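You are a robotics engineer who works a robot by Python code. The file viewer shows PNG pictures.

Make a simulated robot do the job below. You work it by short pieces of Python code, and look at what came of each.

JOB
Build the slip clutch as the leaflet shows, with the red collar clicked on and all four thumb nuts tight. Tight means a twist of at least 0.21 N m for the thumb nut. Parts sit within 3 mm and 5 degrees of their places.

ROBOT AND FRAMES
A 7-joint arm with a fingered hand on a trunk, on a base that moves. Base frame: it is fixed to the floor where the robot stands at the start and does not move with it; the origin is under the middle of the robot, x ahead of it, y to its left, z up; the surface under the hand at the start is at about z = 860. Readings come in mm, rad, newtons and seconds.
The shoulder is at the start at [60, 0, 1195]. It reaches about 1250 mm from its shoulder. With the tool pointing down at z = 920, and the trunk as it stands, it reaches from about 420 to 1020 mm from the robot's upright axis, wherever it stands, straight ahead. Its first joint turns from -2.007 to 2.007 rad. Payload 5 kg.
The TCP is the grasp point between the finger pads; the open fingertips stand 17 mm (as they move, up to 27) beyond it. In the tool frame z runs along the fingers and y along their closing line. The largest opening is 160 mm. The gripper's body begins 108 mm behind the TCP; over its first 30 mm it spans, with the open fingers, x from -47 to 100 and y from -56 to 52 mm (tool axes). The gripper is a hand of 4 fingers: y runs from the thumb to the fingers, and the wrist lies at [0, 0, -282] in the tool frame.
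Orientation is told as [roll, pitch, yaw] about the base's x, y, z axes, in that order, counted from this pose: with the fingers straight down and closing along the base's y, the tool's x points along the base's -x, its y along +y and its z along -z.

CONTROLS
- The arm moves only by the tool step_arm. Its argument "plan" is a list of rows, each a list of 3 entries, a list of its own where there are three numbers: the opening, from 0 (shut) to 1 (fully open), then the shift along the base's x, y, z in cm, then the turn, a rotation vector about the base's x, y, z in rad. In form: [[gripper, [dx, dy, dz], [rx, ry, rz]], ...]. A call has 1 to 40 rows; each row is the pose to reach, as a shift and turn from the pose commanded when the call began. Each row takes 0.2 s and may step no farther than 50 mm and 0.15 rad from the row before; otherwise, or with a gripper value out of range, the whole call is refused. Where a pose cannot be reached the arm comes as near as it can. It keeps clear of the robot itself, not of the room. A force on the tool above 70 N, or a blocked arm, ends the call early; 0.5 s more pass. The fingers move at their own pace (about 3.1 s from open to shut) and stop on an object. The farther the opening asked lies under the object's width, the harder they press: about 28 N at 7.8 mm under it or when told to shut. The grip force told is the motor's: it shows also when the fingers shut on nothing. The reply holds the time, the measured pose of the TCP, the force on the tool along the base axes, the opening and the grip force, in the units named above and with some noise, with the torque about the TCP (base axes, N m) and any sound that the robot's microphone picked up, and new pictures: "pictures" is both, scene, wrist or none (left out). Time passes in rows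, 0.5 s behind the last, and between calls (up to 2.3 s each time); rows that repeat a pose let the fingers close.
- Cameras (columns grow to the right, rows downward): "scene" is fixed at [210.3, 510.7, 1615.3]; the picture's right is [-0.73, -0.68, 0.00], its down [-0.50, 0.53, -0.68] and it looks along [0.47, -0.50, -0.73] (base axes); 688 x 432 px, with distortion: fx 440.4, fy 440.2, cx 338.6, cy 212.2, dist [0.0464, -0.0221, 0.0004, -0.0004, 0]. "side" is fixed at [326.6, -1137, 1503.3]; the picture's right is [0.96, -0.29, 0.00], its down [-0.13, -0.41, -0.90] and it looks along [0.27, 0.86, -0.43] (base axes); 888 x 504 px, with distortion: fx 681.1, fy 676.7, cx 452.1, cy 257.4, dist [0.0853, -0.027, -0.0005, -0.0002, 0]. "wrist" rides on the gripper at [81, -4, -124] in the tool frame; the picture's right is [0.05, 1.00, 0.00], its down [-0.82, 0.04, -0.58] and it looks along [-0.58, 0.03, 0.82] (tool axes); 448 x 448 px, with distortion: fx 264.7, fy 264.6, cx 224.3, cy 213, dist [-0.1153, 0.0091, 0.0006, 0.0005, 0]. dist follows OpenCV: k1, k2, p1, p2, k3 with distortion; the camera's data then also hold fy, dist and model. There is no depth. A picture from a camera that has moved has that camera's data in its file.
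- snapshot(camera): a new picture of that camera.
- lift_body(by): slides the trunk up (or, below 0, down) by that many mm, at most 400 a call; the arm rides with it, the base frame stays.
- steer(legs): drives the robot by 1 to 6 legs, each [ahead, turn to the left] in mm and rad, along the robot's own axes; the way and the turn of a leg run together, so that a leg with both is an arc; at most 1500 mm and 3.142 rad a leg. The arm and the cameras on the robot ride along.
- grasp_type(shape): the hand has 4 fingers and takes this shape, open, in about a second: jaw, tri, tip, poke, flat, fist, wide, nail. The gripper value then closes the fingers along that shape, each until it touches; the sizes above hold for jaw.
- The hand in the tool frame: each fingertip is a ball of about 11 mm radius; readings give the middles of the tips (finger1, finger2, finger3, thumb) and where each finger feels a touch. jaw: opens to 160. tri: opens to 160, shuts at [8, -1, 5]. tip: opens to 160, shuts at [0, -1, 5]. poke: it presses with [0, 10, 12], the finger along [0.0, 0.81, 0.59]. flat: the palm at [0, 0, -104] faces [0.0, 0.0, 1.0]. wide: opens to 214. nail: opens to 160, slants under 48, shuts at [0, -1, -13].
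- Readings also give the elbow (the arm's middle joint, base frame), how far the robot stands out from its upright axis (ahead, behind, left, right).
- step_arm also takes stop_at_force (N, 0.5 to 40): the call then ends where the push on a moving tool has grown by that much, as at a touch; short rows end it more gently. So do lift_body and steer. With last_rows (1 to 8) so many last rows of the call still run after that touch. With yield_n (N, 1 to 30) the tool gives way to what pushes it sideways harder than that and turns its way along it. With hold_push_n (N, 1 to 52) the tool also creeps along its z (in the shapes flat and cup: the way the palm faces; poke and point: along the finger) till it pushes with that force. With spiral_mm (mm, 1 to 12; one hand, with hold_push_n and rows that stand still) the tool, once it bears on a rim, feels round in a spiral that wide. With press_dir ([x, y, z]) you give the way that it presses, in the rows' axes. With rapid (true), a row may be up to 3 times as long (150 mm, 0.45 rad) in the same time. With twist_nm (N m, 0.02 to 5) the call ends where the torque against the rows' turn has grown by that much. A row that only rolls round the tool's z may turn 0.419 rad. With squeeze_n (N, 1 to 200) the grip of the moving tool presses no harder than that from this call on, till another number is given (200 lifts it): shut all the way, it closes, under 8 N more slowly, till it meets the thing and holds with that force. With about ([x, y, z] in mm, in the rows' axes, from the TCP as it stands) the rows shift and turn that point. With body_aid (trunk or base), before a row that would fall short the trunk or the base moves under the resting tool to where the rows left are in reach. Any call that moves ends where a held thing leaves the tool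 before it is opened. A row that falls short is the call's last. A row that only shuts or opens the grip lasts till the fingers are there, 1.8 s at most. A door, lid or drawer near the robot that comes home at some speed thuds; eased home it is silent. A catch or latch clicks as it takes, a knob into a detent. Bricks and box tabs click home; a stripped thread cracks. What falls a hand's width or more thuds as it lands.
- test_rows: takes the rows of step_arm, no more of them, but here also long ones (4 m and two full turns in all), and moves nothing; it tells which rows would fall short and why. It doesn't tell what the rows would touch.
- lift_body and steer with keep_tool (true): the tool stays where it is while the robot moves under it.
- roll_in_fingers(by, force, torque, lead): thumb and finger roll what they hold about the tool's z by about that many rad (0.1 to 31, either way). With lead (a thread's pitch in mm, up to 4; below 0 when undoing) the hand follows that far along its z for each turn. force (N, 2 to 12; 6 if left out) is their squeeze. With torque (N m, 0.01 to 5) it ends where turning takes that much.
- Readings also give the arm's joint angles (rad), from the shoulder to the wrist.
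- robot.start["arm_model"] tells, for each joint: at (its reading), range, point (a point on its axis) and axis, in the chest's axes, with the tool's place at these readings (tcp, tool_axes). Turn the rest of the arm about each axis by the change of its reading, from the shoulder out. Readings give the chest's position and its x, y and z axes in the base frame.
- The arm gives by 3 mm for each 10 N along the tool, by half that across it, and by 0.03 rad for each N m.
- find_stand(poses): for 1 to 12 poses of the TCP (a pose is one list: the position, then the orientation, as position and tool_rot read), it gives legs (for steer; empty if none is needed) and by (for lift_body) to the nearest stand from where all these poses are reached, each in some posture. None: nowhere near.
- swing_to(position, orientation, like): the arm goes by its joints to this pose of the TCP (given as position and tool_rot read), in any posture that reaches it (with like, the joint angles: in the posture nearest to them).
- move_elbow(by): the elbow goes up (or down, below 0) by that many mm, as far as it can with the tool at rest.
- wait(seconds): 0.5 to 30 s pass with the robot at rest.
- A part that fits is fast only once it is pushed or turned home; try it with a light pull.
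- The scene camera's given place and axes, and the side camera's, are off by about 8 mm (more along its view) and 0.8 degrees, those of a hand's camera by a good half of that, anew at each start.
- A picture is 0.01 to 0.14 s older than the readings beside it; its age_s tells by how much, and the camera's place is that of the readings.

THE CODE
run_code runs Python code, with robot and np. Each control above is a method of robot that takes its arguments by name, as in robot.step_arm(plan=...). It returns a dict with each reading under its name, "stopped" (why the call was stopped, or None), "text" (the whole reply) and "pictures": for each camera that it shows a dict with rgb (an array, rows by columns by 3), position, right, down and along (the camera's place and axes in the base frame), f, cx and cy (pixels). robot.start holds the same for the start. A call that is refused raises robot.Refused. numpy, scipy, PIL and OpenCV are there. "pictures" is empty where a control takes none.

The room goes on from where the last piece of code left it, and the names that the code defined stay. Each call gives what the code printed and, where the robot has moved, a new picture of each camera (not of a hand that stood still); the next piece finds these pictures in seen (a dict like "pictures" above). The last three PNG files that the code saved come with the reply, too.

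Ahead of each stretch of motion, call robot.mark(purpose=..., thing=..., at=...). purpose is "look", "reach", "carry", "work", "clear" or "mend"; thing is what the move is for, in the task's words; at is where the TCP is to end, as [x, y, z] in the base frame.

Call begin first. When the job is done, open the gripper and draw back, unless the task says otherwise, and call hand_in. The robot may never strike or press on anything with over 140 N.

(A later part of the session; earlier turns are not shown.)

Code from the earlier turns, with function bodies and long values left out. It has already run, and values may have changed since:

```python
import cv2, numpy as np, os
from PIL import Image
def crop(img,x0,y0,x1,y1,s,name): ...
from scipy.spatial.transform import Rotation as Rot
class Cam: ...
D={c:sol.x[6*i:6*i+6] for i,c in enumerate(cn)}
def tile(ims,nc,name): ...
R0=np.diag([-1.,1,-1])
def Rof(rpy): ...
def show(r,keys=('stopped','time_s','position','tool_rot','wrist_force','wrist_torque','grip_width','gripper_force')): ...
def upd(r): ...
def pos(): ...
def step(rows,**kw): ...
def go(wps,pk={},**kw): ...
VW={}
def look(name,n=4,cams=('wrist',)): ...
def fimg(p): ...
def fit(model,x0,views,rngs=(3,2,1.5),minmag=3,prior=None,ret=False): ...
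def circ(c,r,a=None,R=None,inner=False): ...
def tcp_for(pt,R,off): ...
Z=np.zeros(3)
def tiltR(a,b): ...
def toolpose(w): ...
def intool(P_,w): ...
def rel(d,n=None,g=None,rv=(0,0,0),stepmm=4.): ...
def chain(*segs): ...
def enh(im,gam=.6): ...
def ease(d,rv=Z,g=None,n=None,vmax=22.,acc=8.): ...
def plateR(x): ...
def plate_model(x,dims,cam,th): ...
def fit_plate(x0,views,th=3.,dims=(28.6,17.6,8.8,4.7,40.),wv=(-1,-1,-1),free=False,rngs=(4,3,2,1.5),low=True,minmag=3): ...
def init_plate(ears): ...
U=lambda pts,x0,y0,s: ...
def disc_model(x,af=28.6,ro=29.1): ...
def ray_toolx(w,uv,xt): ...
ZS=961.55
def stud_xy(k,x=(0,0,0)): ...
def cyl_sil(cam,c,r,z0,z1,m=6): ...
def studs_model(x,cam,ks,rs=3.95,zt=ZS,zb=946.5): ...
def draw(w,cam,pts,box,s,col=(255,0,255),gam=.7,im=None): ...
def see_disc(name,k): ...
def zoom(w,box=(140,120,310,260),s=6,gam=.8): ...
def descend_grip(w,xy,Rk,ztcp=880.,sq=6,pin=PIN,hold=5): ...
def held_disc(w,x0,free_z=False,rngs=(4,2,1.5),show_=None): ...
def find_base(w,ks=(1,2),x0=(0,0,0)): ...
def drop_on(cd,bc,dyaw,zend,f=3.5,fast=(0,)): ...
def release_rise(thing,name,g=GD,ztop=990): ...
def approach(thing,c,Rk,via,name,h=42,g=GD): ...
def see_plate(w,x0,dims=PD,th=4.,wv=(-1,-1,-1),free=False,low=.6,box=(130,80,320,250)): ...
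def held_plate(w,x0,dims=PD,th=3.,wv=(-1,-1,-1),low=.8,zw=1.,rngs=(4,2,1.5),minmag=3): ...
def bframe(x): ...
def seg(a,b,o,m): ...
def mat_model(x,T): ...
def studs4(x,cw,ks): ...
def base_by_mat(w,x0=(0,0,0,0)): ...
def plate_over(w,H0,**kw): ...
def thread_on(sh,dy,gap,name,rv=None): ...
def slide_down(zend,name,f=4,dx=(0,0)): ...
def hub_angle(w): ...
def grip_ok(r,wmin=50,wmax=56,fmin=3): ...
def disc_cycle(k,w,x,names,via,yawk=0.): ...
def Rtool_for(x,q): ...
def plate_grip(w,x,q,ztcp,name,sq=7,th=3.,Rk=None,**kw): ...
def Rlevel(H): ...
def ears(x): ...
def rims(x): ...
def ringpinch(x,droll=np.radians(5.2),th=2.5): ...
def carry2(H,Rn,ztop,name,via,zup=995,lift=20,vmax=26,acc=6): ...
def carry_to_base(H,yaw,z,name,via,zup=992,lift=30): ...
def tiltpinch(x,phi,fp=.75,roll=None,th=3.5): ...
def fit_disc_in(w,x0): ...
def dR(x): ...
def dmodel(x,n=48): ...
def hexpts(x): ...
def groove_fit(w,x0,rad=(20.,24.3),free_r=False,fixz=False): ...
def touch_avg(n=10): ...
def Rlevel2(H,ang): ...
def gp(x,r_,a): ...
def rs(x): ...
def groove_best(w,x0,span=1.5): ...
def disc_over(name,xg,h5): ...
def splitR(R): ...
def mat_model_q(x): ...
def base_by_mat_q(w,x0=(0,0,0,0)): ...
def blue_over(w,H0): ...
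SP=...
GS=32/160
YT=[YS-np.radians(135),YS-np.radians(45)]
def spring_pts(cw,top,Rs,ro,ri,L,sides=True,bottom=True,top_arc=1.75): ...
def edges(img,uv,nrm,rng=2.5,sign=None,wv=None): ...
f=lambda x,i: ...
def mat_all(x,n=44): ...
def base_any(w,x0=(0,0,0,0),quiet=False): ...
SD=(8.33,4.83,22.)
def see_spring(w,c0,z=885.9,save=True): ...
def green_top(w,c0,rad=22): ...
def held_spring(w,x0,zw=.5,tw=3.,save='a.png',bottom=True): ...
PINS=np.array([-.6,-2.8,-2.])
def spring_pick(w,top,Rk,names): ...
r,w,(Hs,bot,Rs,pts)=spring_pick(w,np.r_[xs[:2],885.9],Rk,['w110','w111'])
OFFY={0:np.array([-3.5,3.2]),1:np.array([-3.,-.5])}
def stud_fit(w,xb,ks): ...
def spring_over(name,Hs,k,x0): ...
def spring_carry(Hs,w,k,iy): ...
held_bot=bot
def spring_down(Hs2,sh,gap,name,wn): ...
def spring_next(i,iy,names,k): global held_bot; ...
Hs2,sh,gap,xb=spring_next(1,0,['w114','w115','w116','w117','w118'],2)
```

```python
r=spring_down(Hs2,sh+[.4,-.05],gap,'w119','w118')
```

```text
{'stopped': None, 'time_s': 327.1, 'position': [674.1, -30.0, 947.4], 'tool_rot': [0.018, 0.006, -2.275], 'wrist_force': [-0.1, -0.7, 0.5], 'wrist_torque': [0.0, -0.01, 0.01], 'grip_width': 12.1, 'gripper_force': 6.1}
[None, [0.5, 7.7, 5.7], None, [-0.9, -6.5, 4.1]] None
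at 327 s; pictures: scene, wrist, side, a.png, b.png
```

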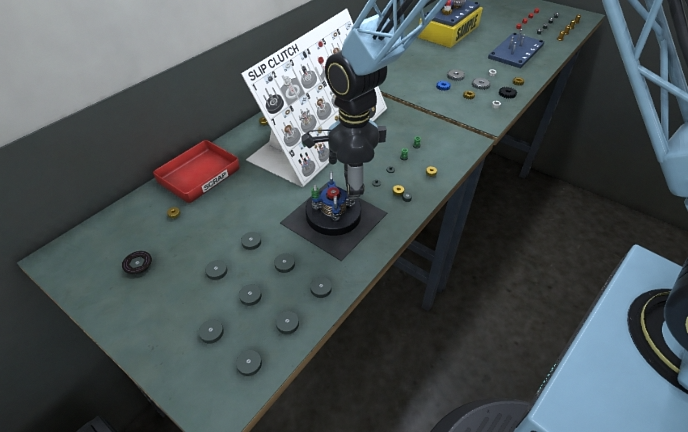

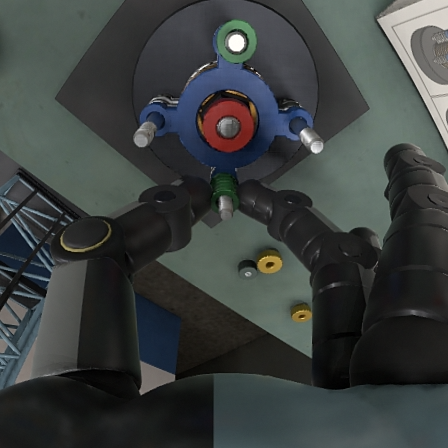

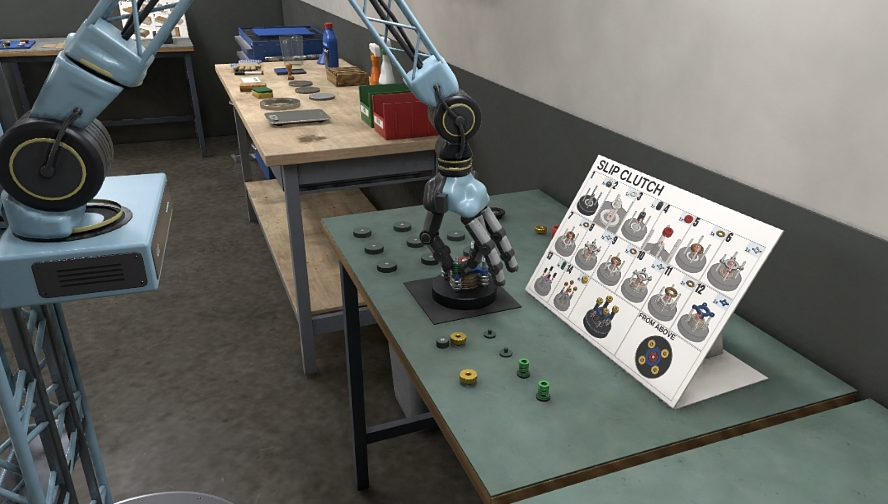

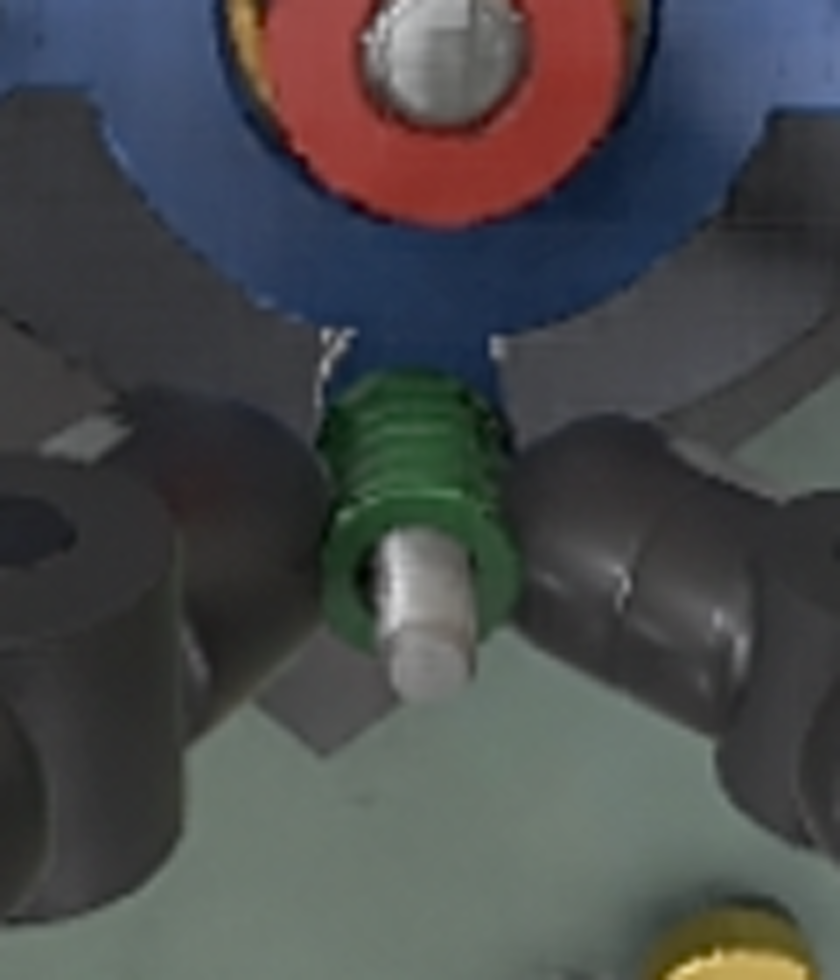

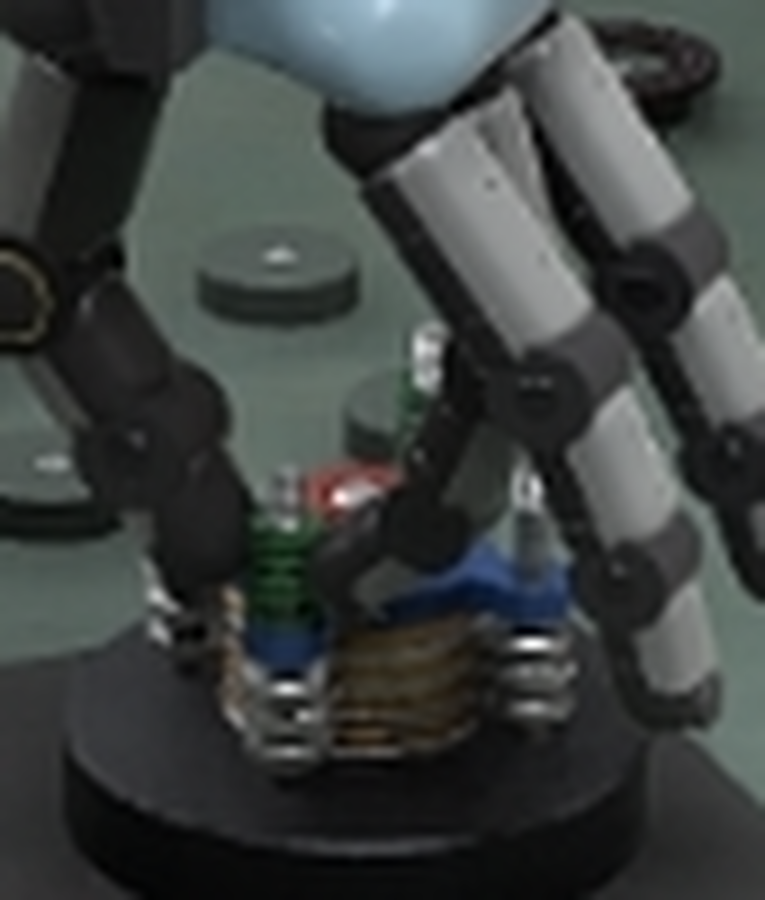

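```python
OFFY[1]=np.array([-2.5,0.])
Hs2,sh,gap,xb=spring_next(2,1,['w120','w121','w122','w123','w124'],1)
```

```text
{'stopped': None, 'time_s': 329.8, 'position': [674.0, -30.3, 978.7], 'tool_rot': [0.02, 0.006, -2.275], 'wrist_force': [0.1, -0.4, 0.8], 'wrist_torque': [0.0, 0.01, 0.0], 'grip_width': 31.1, 'gripper_force': 0.1}
None
{'stopped': None, 'time_s': 334.5, 'position': [709.7, -285.5, 918.4], 'tool_rot': [0.0, 0.003, -0.697], 'wrist_force': [0.4, 0.3, -0.2], 'wrist_torque': [0.03, 0.01, 0.01], 'grip_width': 31.1, 'gripper_force': 0.0}
spring [ 709.18 -286.6 ] 0.15 67
move [ -0.76   0.7  -34.4 ]
{'stopped': None, 'time_s': 335.7, 'position': [707.3, -285.4, 883.4], 'tool_rot': [-0.002, 0.003, -0.697], 'wrist_force': [0.7, 0.4, -0.4], 'wrist_torque': [0.01, 0.0, -0.04], 'grip_width': 31.1, 'gripper_force': 0.0}
spring [ 708.51 -285.6 ] 0.18 68
off [-0.75  1.24 -0.53]
{'stopped': None, 'time_s': 338.0, 'position': [709.7, -283.7, 885.3], 'tool_rot': [0.001, 0.004, -0.693], 'wrist_force': [-1.0, 0.0, 1.1], 'wrist_torque': [0.02, -0.02, 0.02], 'grip_width': 12.6, 'gripper_force': 6.4}
[[30.3, 101.7, 1.7], [0.1, 15.3, 6.5], [-30.0, 100.5, 2.0], [0.2, -18.2, 4.3]] [None, [-0.7, 6.7, 6.4], None, [1.7, -7.7, 3.9]]
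held spring [-1.35 -2.49 -1.32] [-0.59  0.43] 0.14 71 bottom in tool [-1.18 -2.72 20.68]
{'stopped': None, 'time_s': 342.1, 'position': [671.9, 27.4, 988.7], 'tool_rot': [0.0, -0.005, -0.703], 'wrist_force': [-0.8, 0.2, -0.7], 'wrist_torque': [0.04, -0.02, 0.05], 'grip_width': 12.5, 'gripper_force': 6.2}
[None, [-1.3, 7.6, 5.4], None, [0.7, -8.4, 3.9]]
mat [-2.93  0.21 -0.16] -0.03 0.1 121 [44 23 18 35]
held spring [-1.35 -2.47 -1.41] [-1.65 -0.33] 0.16 70 bottom in tool [-1.47 -3.1  20.58]
studs [0, 2, 3] [-0.08 -0.18] 0.4 19
shift [-1.6  -1.53] in tool [ 0.23 -2.2 ] gap 5.9 axis [0.65 1.64]
at 342 s; pictures: scene, wrist, side, c.png, a.png, b.png
```

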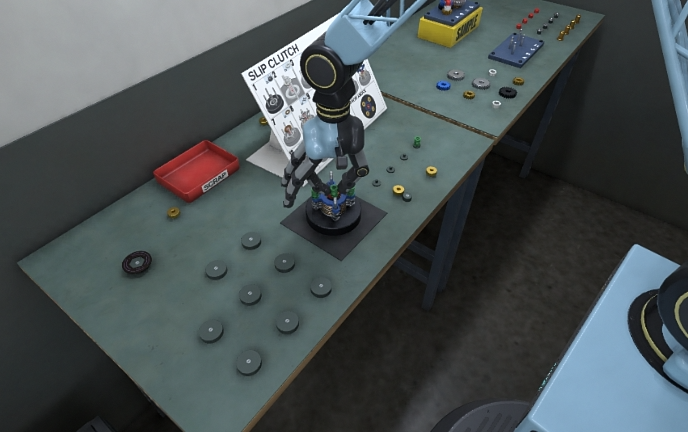

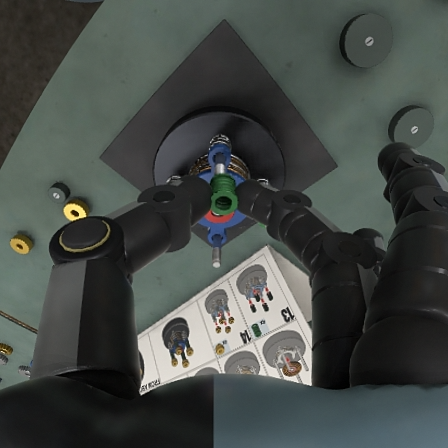

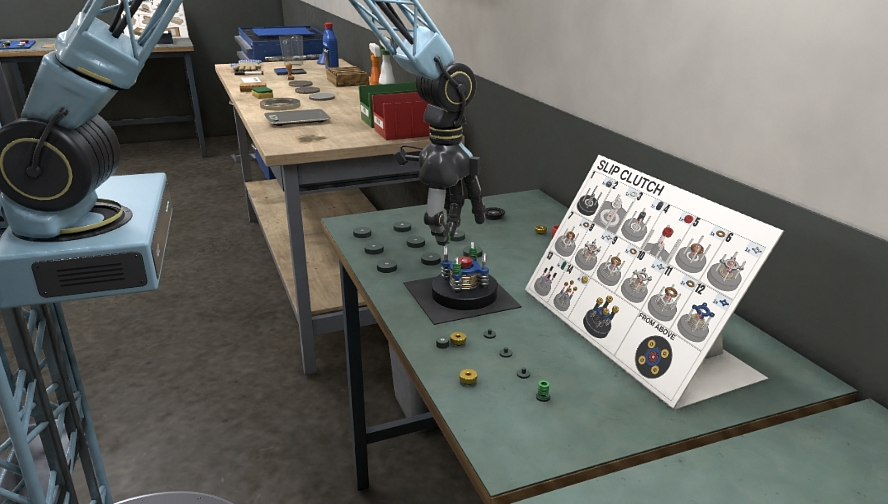

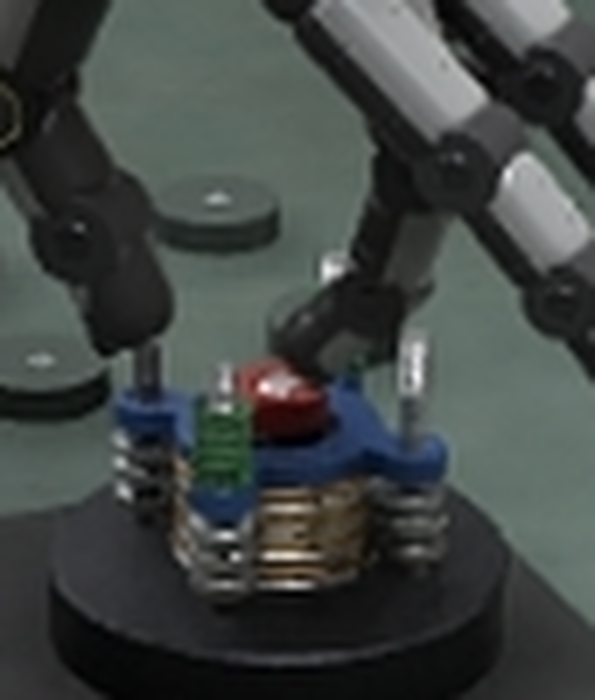

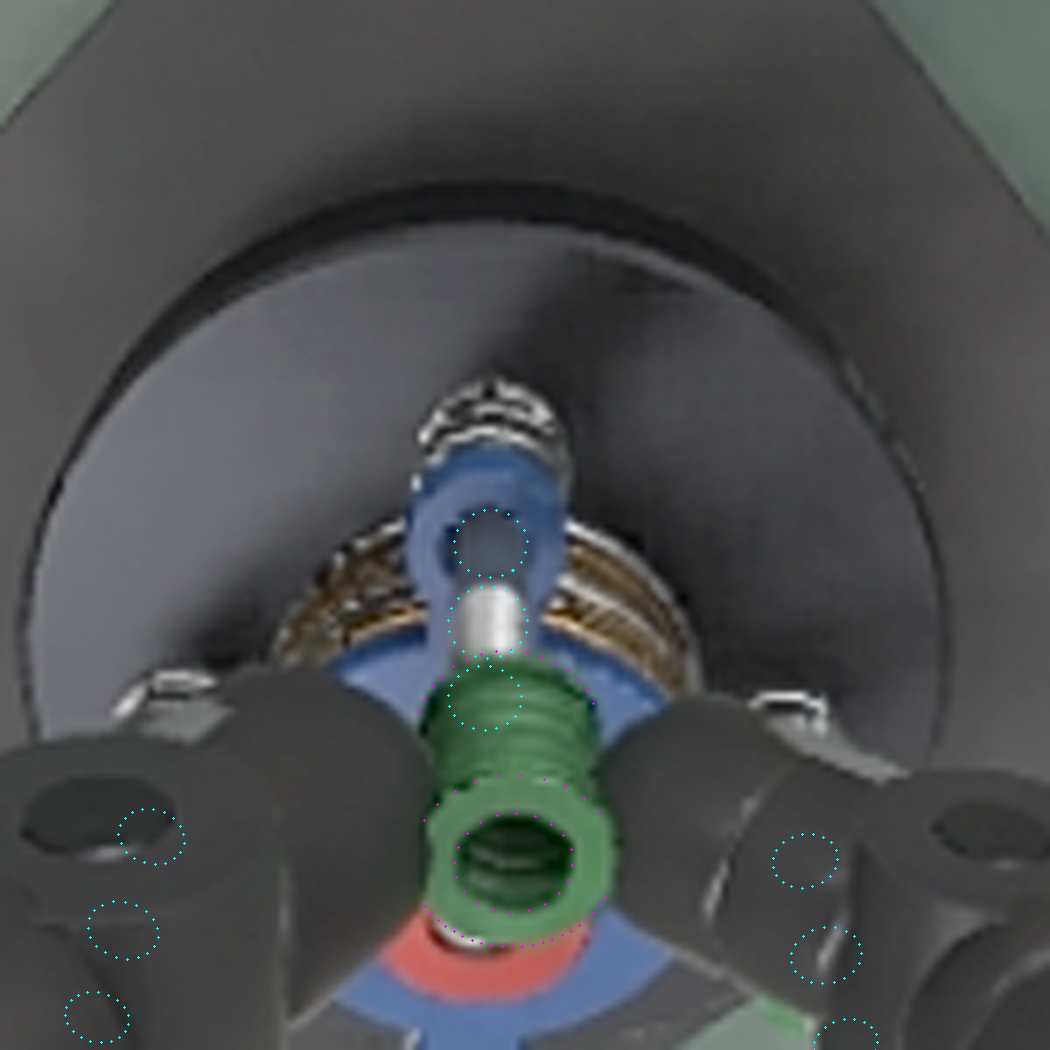

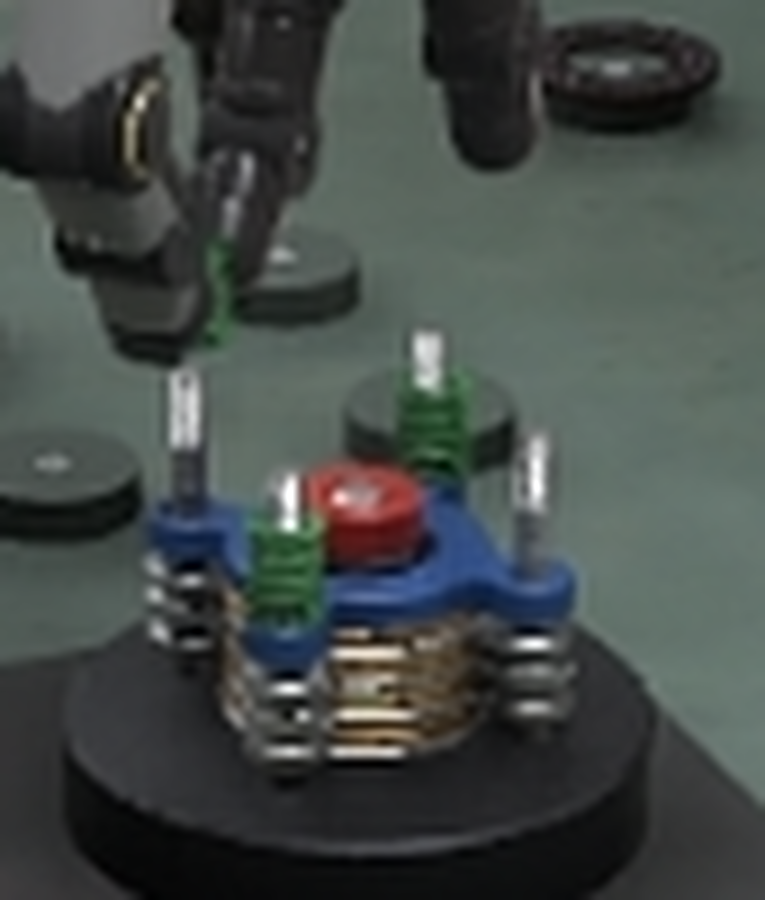

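```python
r=spring_down(Hs2,sh+[-.05,.1],gap,'w125','w124')
assert pos()[2]<952 and r['stopped'] is None
Image.open('a.png').save('d.png')
Hs2,sh,gap,xb=spring_next(3,1,['w126','w127','w128','w129','w130'],3)
```

```text
{'stopped': "stopped in row 13: the force on the tool changed by as much as was asked; the commanded pose now lies on the row's line, as far along as the tool got", 'time_s': 345.1, 'position': [667.9, 24.2, 957.3], 'tool_rot': [0.022, 0.002, -0.706], 'wrist_force': [1.4, 1.0, 0.8], 'wrist_torque': [0.01, 0.02, 0.02], 'grip_width': 12.5, 'gripper_force': 6.5}
[None, [-1.0, 7.9, 6.6], None, [0.9, -6.9, 4.3]] None
Traceback (most recent call last):
  File "code142", line 3, in <module>
    assert pos()[2]<952 and r['stopped'] is None
           ^^^^^^^^^^^^^^^^^^^^^^^^^^^^^^^^^^^^^
AssertionError
at 345 s; pictures: scene, wrist, side, a.png, b.png
```

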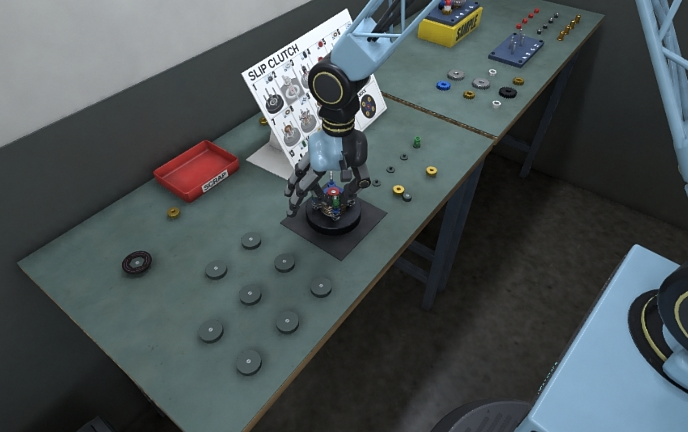

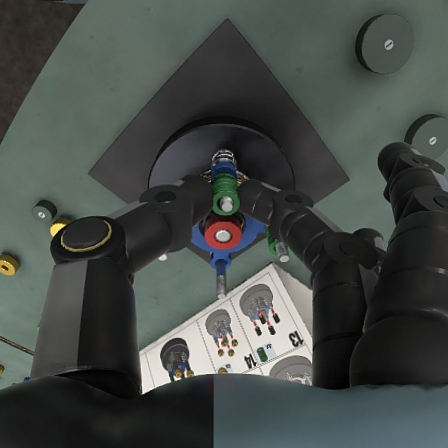

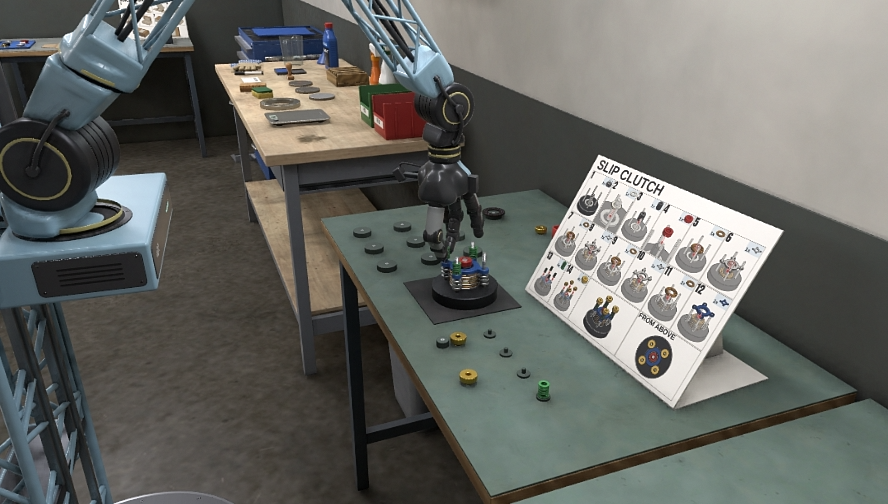

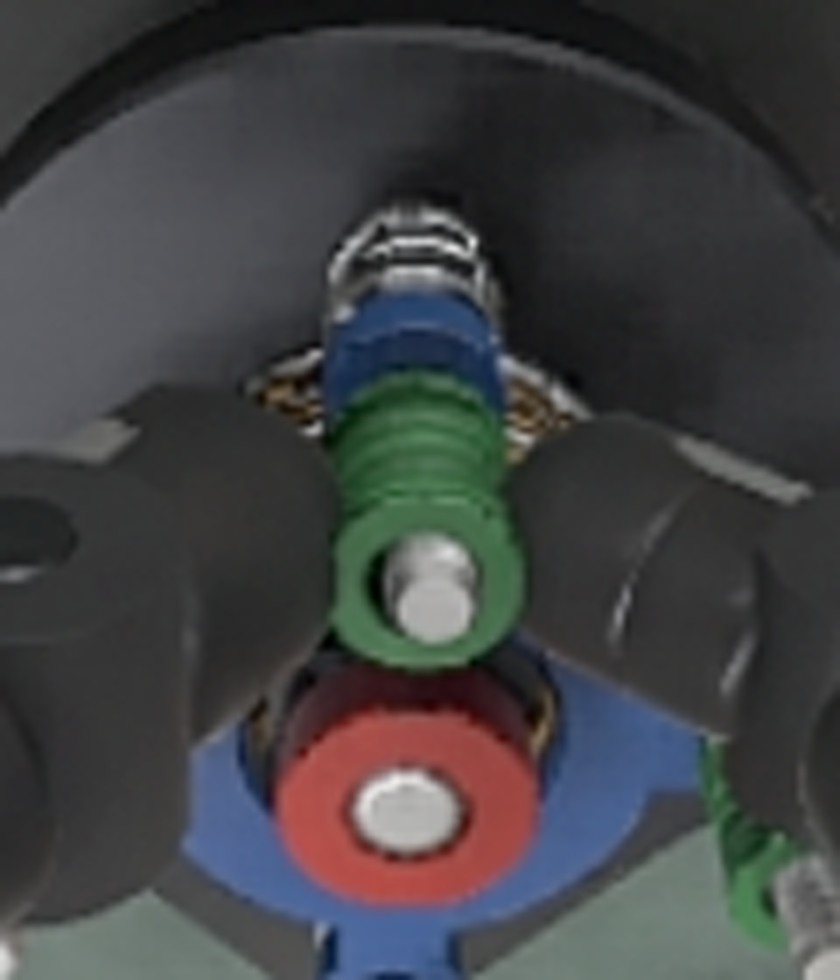

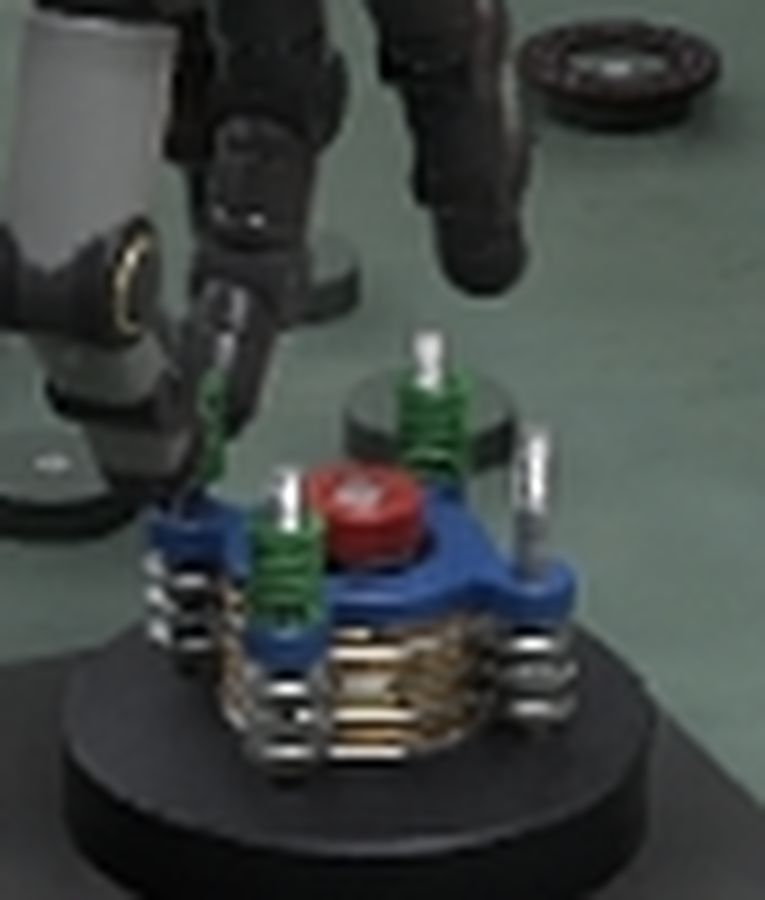

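```python
r=step(chain(rel([.6,.65,-3],1),rel([0,0,-5.5],2)),stop_at_force=4); show(r)
assert pos()[2]<953
Hs2,sh,gap,xb=spring_next(3,1,['w126','w127','w128','w129','w130'],3)
```

```text
{'stopped': None, 'time_s': 346.1, 'position': [667.6, 24.6, 948.0], 'tool_rot': [0.021, 0.002, -0.702], 'wrist_force': [0.8, -0.3, -0.3], 'wrist_torque': [-0.02, 0.0, 0.02], 'grip_width': 12.5, 'gripper_force': 5.9}
{'stopped': None, 'time_s': 348.8, 'position': [667.8, 25.1, 980.0], 'tool_rot': [0.021, 0.001, -0.702], 'wrist_force': [-0.5, 0.4, 0.0], 'wrist_torque': [0.02, 0.0, 0.0], 'grip_width': 31.9, 'gripper_force': 0.0}
None
{'stopped': None, 'time_s': 352.0, 'position': [713.5, -347.9, 919.3], 'tool_rot': [0.006, -0.003, -0.704], 'wrist_force': [-0.1, -0.6, -0.6], 'wrist_torque': [-0.01, 0.02, 0.0], 'grip_width': 32.2, 'gripper_force': 0.0}
spring [ 713.87 -352.51] 0.13 68
move [  0.98  -1.54 -34.84]
{'stopped': None, 'time_s': 353.2, 'position': [716.2, -351.4, 886.5], 'tool_rot': [-0.006, 0.0, -0.703], 'wrist_force': [0.1, 0.3, 0.1], 'wrist_torque': [-0.03, 0.04, -0.01], 'grip_width': 32.2, 'gripper_force': 0.1}
spring [ 714.15 -351.23] 0.28 68
off [1.69 0.99 1.03]
{'stopped': None, 'time_s': 355.7, 'position': [715.7, -347.9, 885.5], 'tool_rot': [-0.004, -0.001, -0.703], 'wrist_force': [0.4, 0.0, 0.0], 'wrist_torque': [-0.01, 0.01, 0.0], 'grip_width': 10.8, 'gripper_force': 6.2}
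[[30.0, 102.4, 2.7], [0.4, 14.0, 6.6], [-29.3, 97.2, 3.5], [-0.5, -19.7, 4.3]] [None, [-1.0, 6.0, 5.5], None, [1.2, -9.0, 3.1]]
held spring [-1.17 -3.87 -1.24] [-1.42  0.08] 0.1 71 bottom in tool [-1.14 -4.41 20.75]
{'stopped': None, 'time_s': 359.9, 'position': [731.9, -25.0, 987.6], 'tool_rot': [0.005, 0.009, -0.696], 'wrist_force': [-0.1, -0.1, -0.1], 'wrist_torque': [-0.01, -0.01, 0.04], 'grip_width': 10.8, 'gripper_force': 6.1}
[None, [-1.2, 5.3, 6.7], None, [1.0, -9.0, 3.6]]
mat [-2.92  0.11 -0.91] 0.0 0.07 101 [19 27 32 22]
held spring [-1.29 -3.82 -1.19] [-1.18 -0.25] 0.11 70 bottom in tool [-1.39 -4.27 20.8 ]
studs [0, 1, 2] [0.15 0.03] 0.24 46
shift [-0.69  0.24] in tool [ 0.68 -0.26] gap 4.6 axis [0.73 0.5 ]
at 360 s; pictures: scene, wrist, side, c.png, a.png, b.png
```

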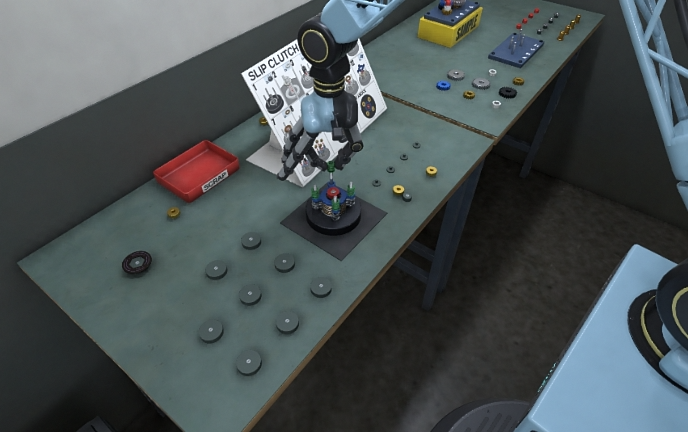

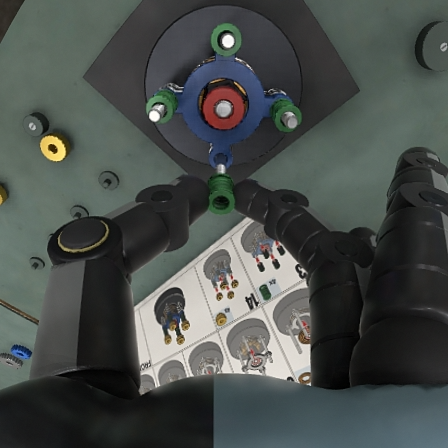

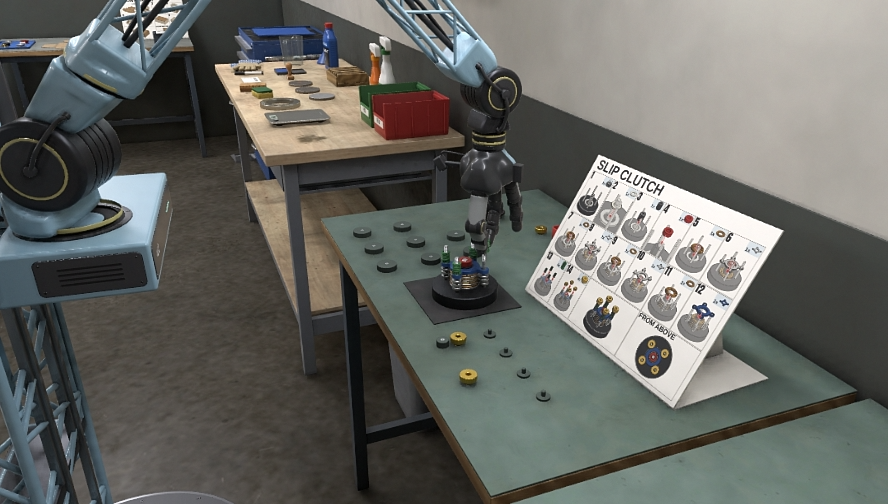

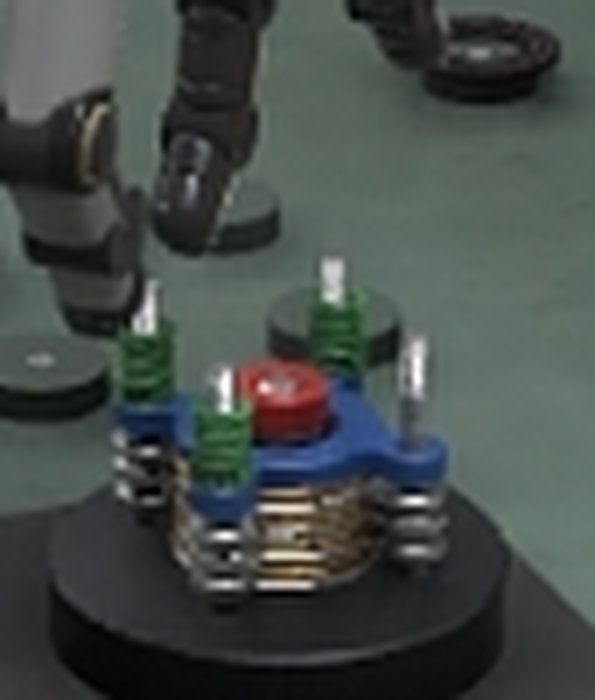

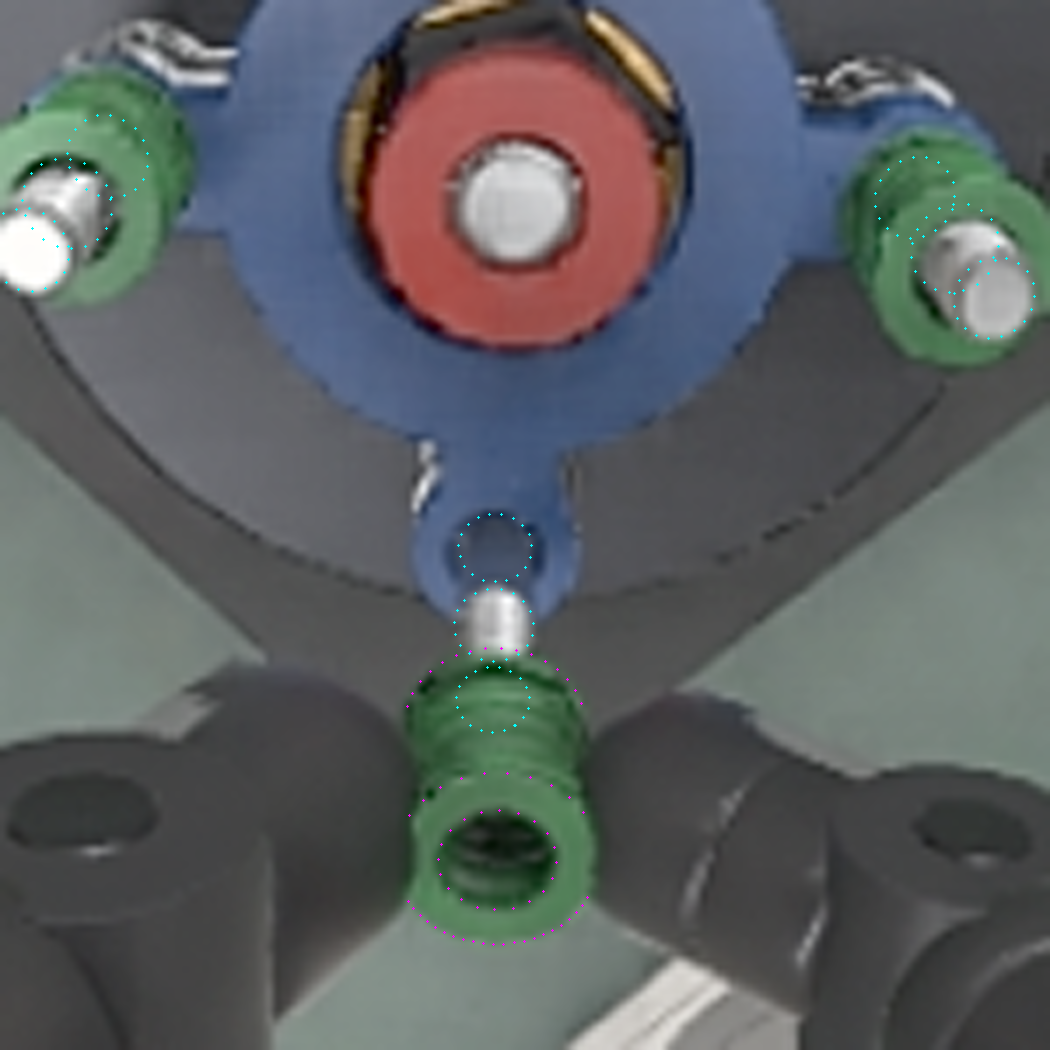

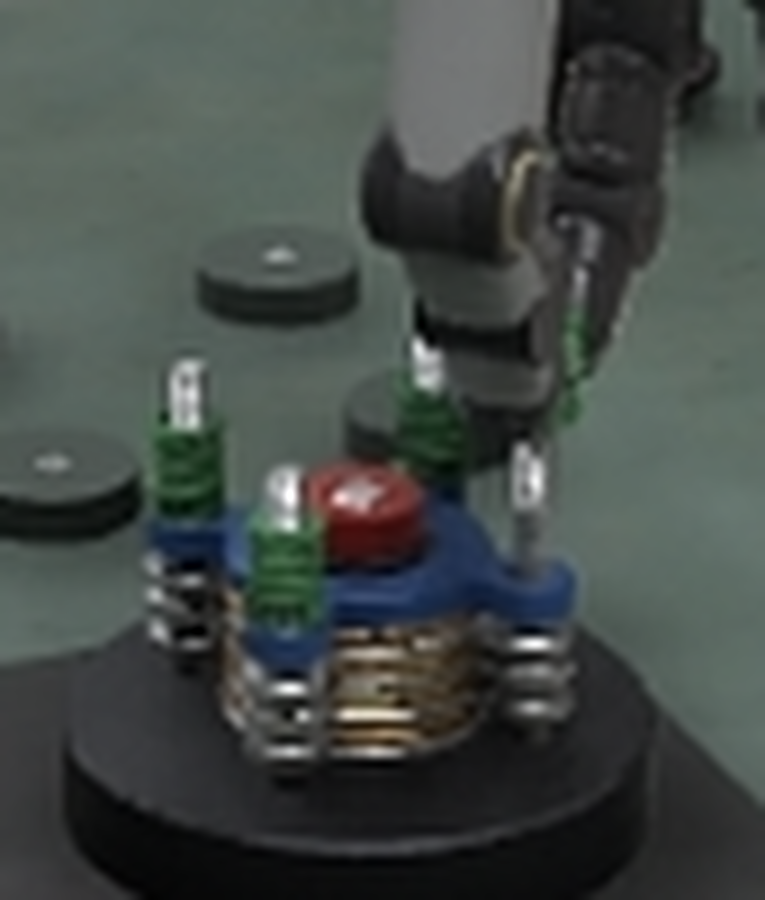

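```python
r=spring_down(Hs2,sh+[.1,.05],gap,'w131','w130')
ims=[]
N1=np.array([637.6,-167.0,874.3]); N2=np.array([619.3,-279.4,874.2])
for nm in ['w109','w111','w115','w116','w121','w122','w127','w128','w107','w108','w100','w99']:
    ww=VW[nm]['wrist']; cw=Cam(ww,D['wrist'])
    for N in (N1,N2):
        uv=cw.proj((N-[0,0,6])[None])[0]; dist=np.linalg.norm(N-cw.C)
        if 25<uv[0]<423 and 25<uv[1]<370 and dist<260:
            s=int(25*264/dist); u,v_=uv.astype(int); c=ww['rgb'][max(0,v_-s):v_+s,max(0,u-s):u+s]
            if (c[...,0].astype(int)-c[...,2]>50).mean()>.12: ims.append(cv2.resize(enh(c,.8),(300,300),interpolation=cv2.INTER_CUBIC)); print(nm,N,round(dist))
tile(ims[:16],4,'c.png')
```

```text
{'stopped': None, 'time_s': 363.0, 'position': [730.9, -25.0, 949.5], 'tool_rot': [0.011, -0.003, -0.695], 'wrist_force': [-0.1, 0.3, 1.6], 'wrist_torque': [-0.02, 0.03, 0.0], 'grip_width': 10.7, 'gripper_force': 6.3}
[None, [-0.5, 6.4, 6.4], None, [1.4, -8.9, 4.3]] None
w115 [ 637.6 -167.   874.3] 206
w115 [ 619.3 -279.4  874.2] 250
w116 [ 637.6 -167.   874.3] 179
w116 [ 619.3 -279.4  874.2] 228
w121 [ 619.3 -279.4  874.2] 179
w122 [ 619.3 -279.4  874.2] 146
at 363 s; pictures: scene, wrist, side, a.png, b.png, c.png
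```

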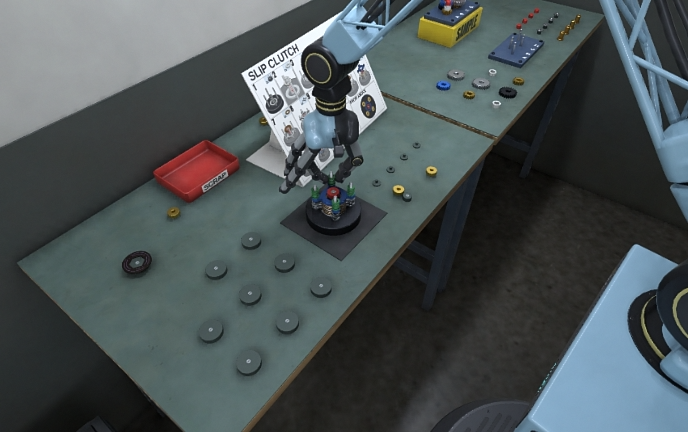

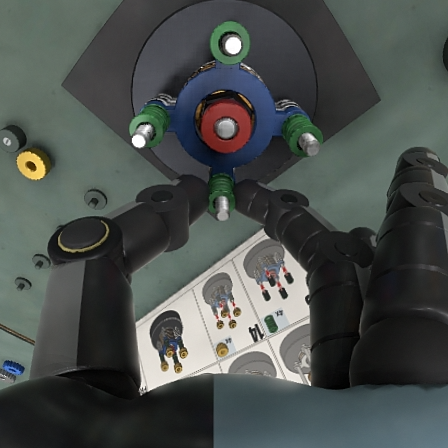

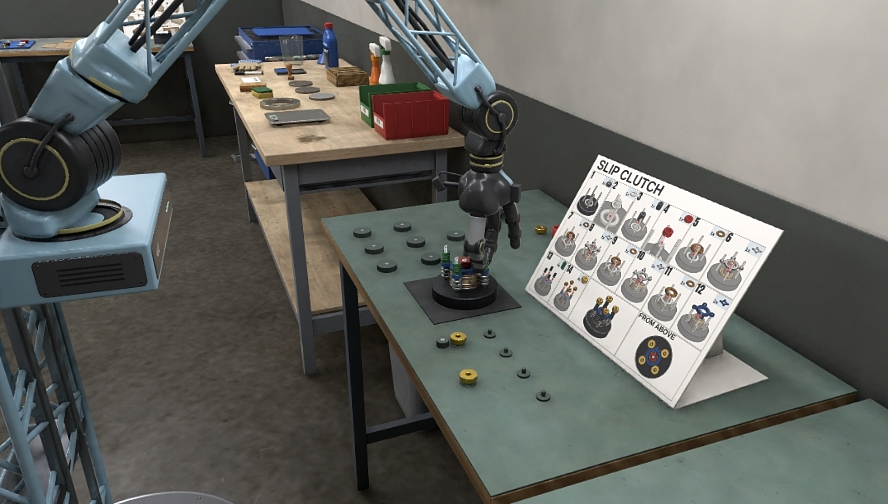

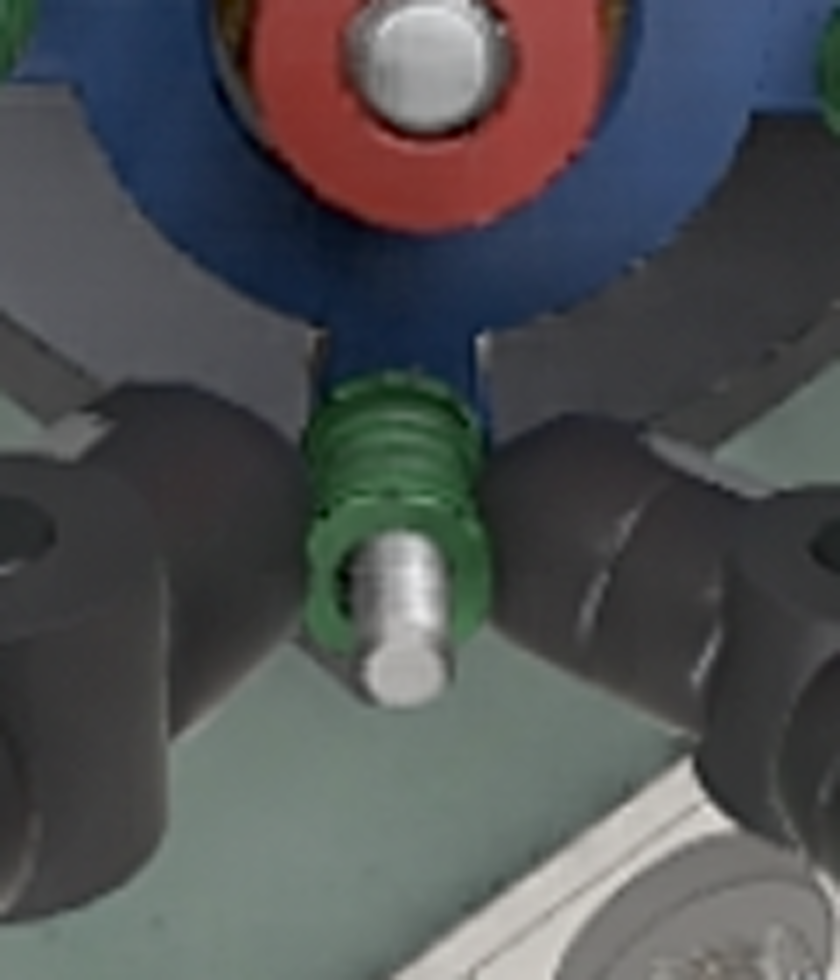

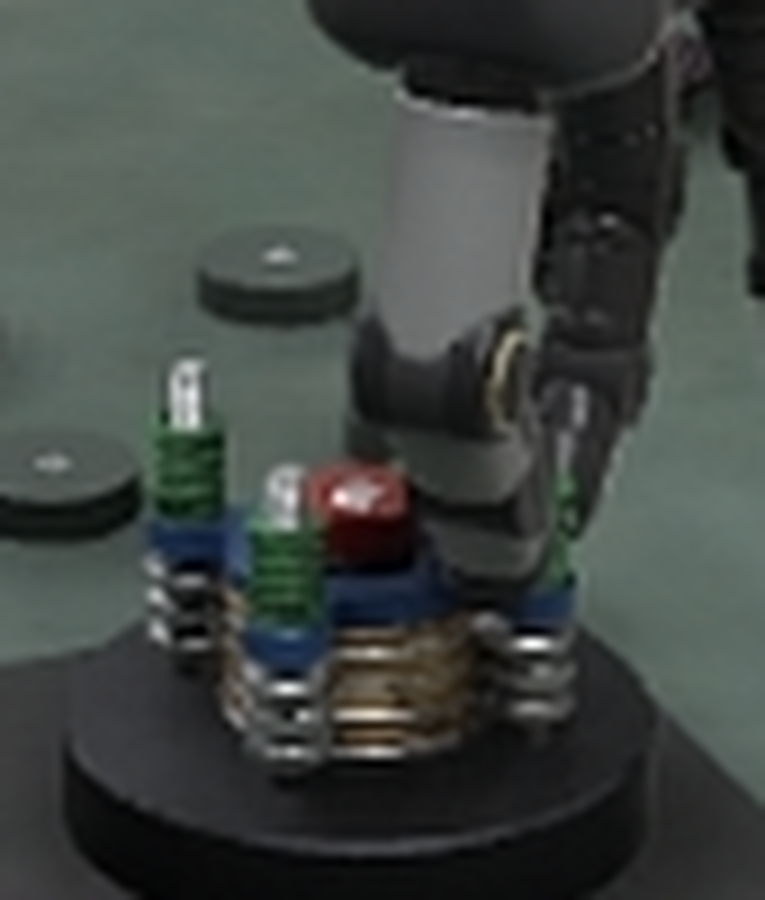

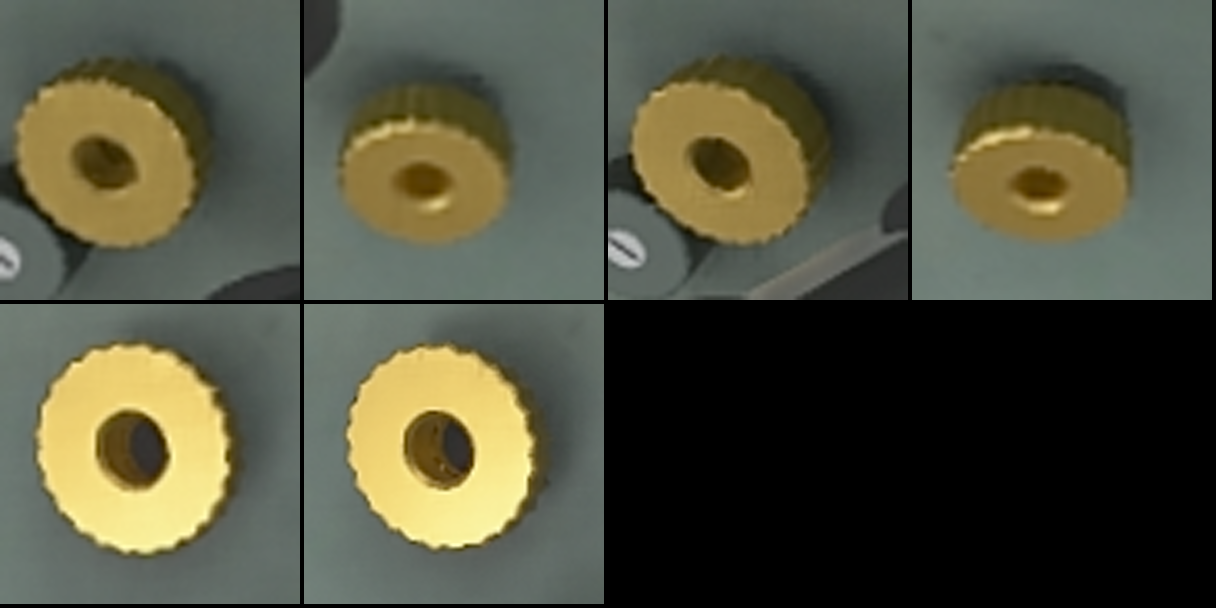

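```python
v=look('w132',10,('side','scene'))
s=v['side']['rgb']; sc=v['scene']['rgb']
Z_=lambda im,b,k:cv2.resize(enh(im,.8)[b[1]:b[3],b[0]:b[2]],None,fx=k,fy=k,interpolation=cv2.INTER_CUBIC)
tile([Z_(s,(432,325,472,352),14),Z_(s,(450,362,490,389),14),Z_(s,(522,217,562,244),14),Z_(sc,(155,200,195,227),14),Z_(sc,(243,107,283,134),14),Z_(sc,(385,178,425,205),14)],3,'a.png')
ww=VW['w90']['wrist']; w2=VW['w96']['wrist']
tile([Z_(ww['rgb'],(10,150,130,230),7)[::-1,::-1],Z_(VW['w131']['wrist']['rgb'],(135,235,305,380),5)[::-1,::-1]],2,'b.png')
N3=np.array([973.7,249.6,873]); N4=np.array([1100,-132,873]); ims=[]
for nm,vv in VW.items():
    ww=vv.get('wrist')
    if ww is None: continue
    cw=Cam(ww,D['wrist'])
    for N in (N3,N4):
        dv=N-cw.C; dist=np.linalg.norm(dv)
        if dv@np.array(ww['along'])<.55*dist: continue
        uv=cw.proj((N-[0,0,6])[None])[0]
        if 25<uv[0]<423 and 25<uv[1]<385 and dist<600:
            s_=int(28*264/dist); u,v_=uv.astype(int); c=ww['rgb'][max(0,v_-s_):v_+s_,max(0,u-s_):u+s_]
            if c.size and (c[...,0].astype(int)-c[...,2]>40).mean()>.1: ims.append(cv2.resize(enh(c,.7),(260,260),interpolation=cv2.INTER_CUBIC)); print(nm,N[0],round(dist),end='; ')
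tile(ims[:20],5,'c.png')
```

```text
w1 973.7 577; w0 973.7 572; w37 973.7 509; w49 973.7 424; w57 973.7 502; w58 973.7 366; w59 973.7 366; w62 973.7 363; w71 973.7 427; w130 1100 520;
at 363 s; pictures: a.png, b.png, c.png
```

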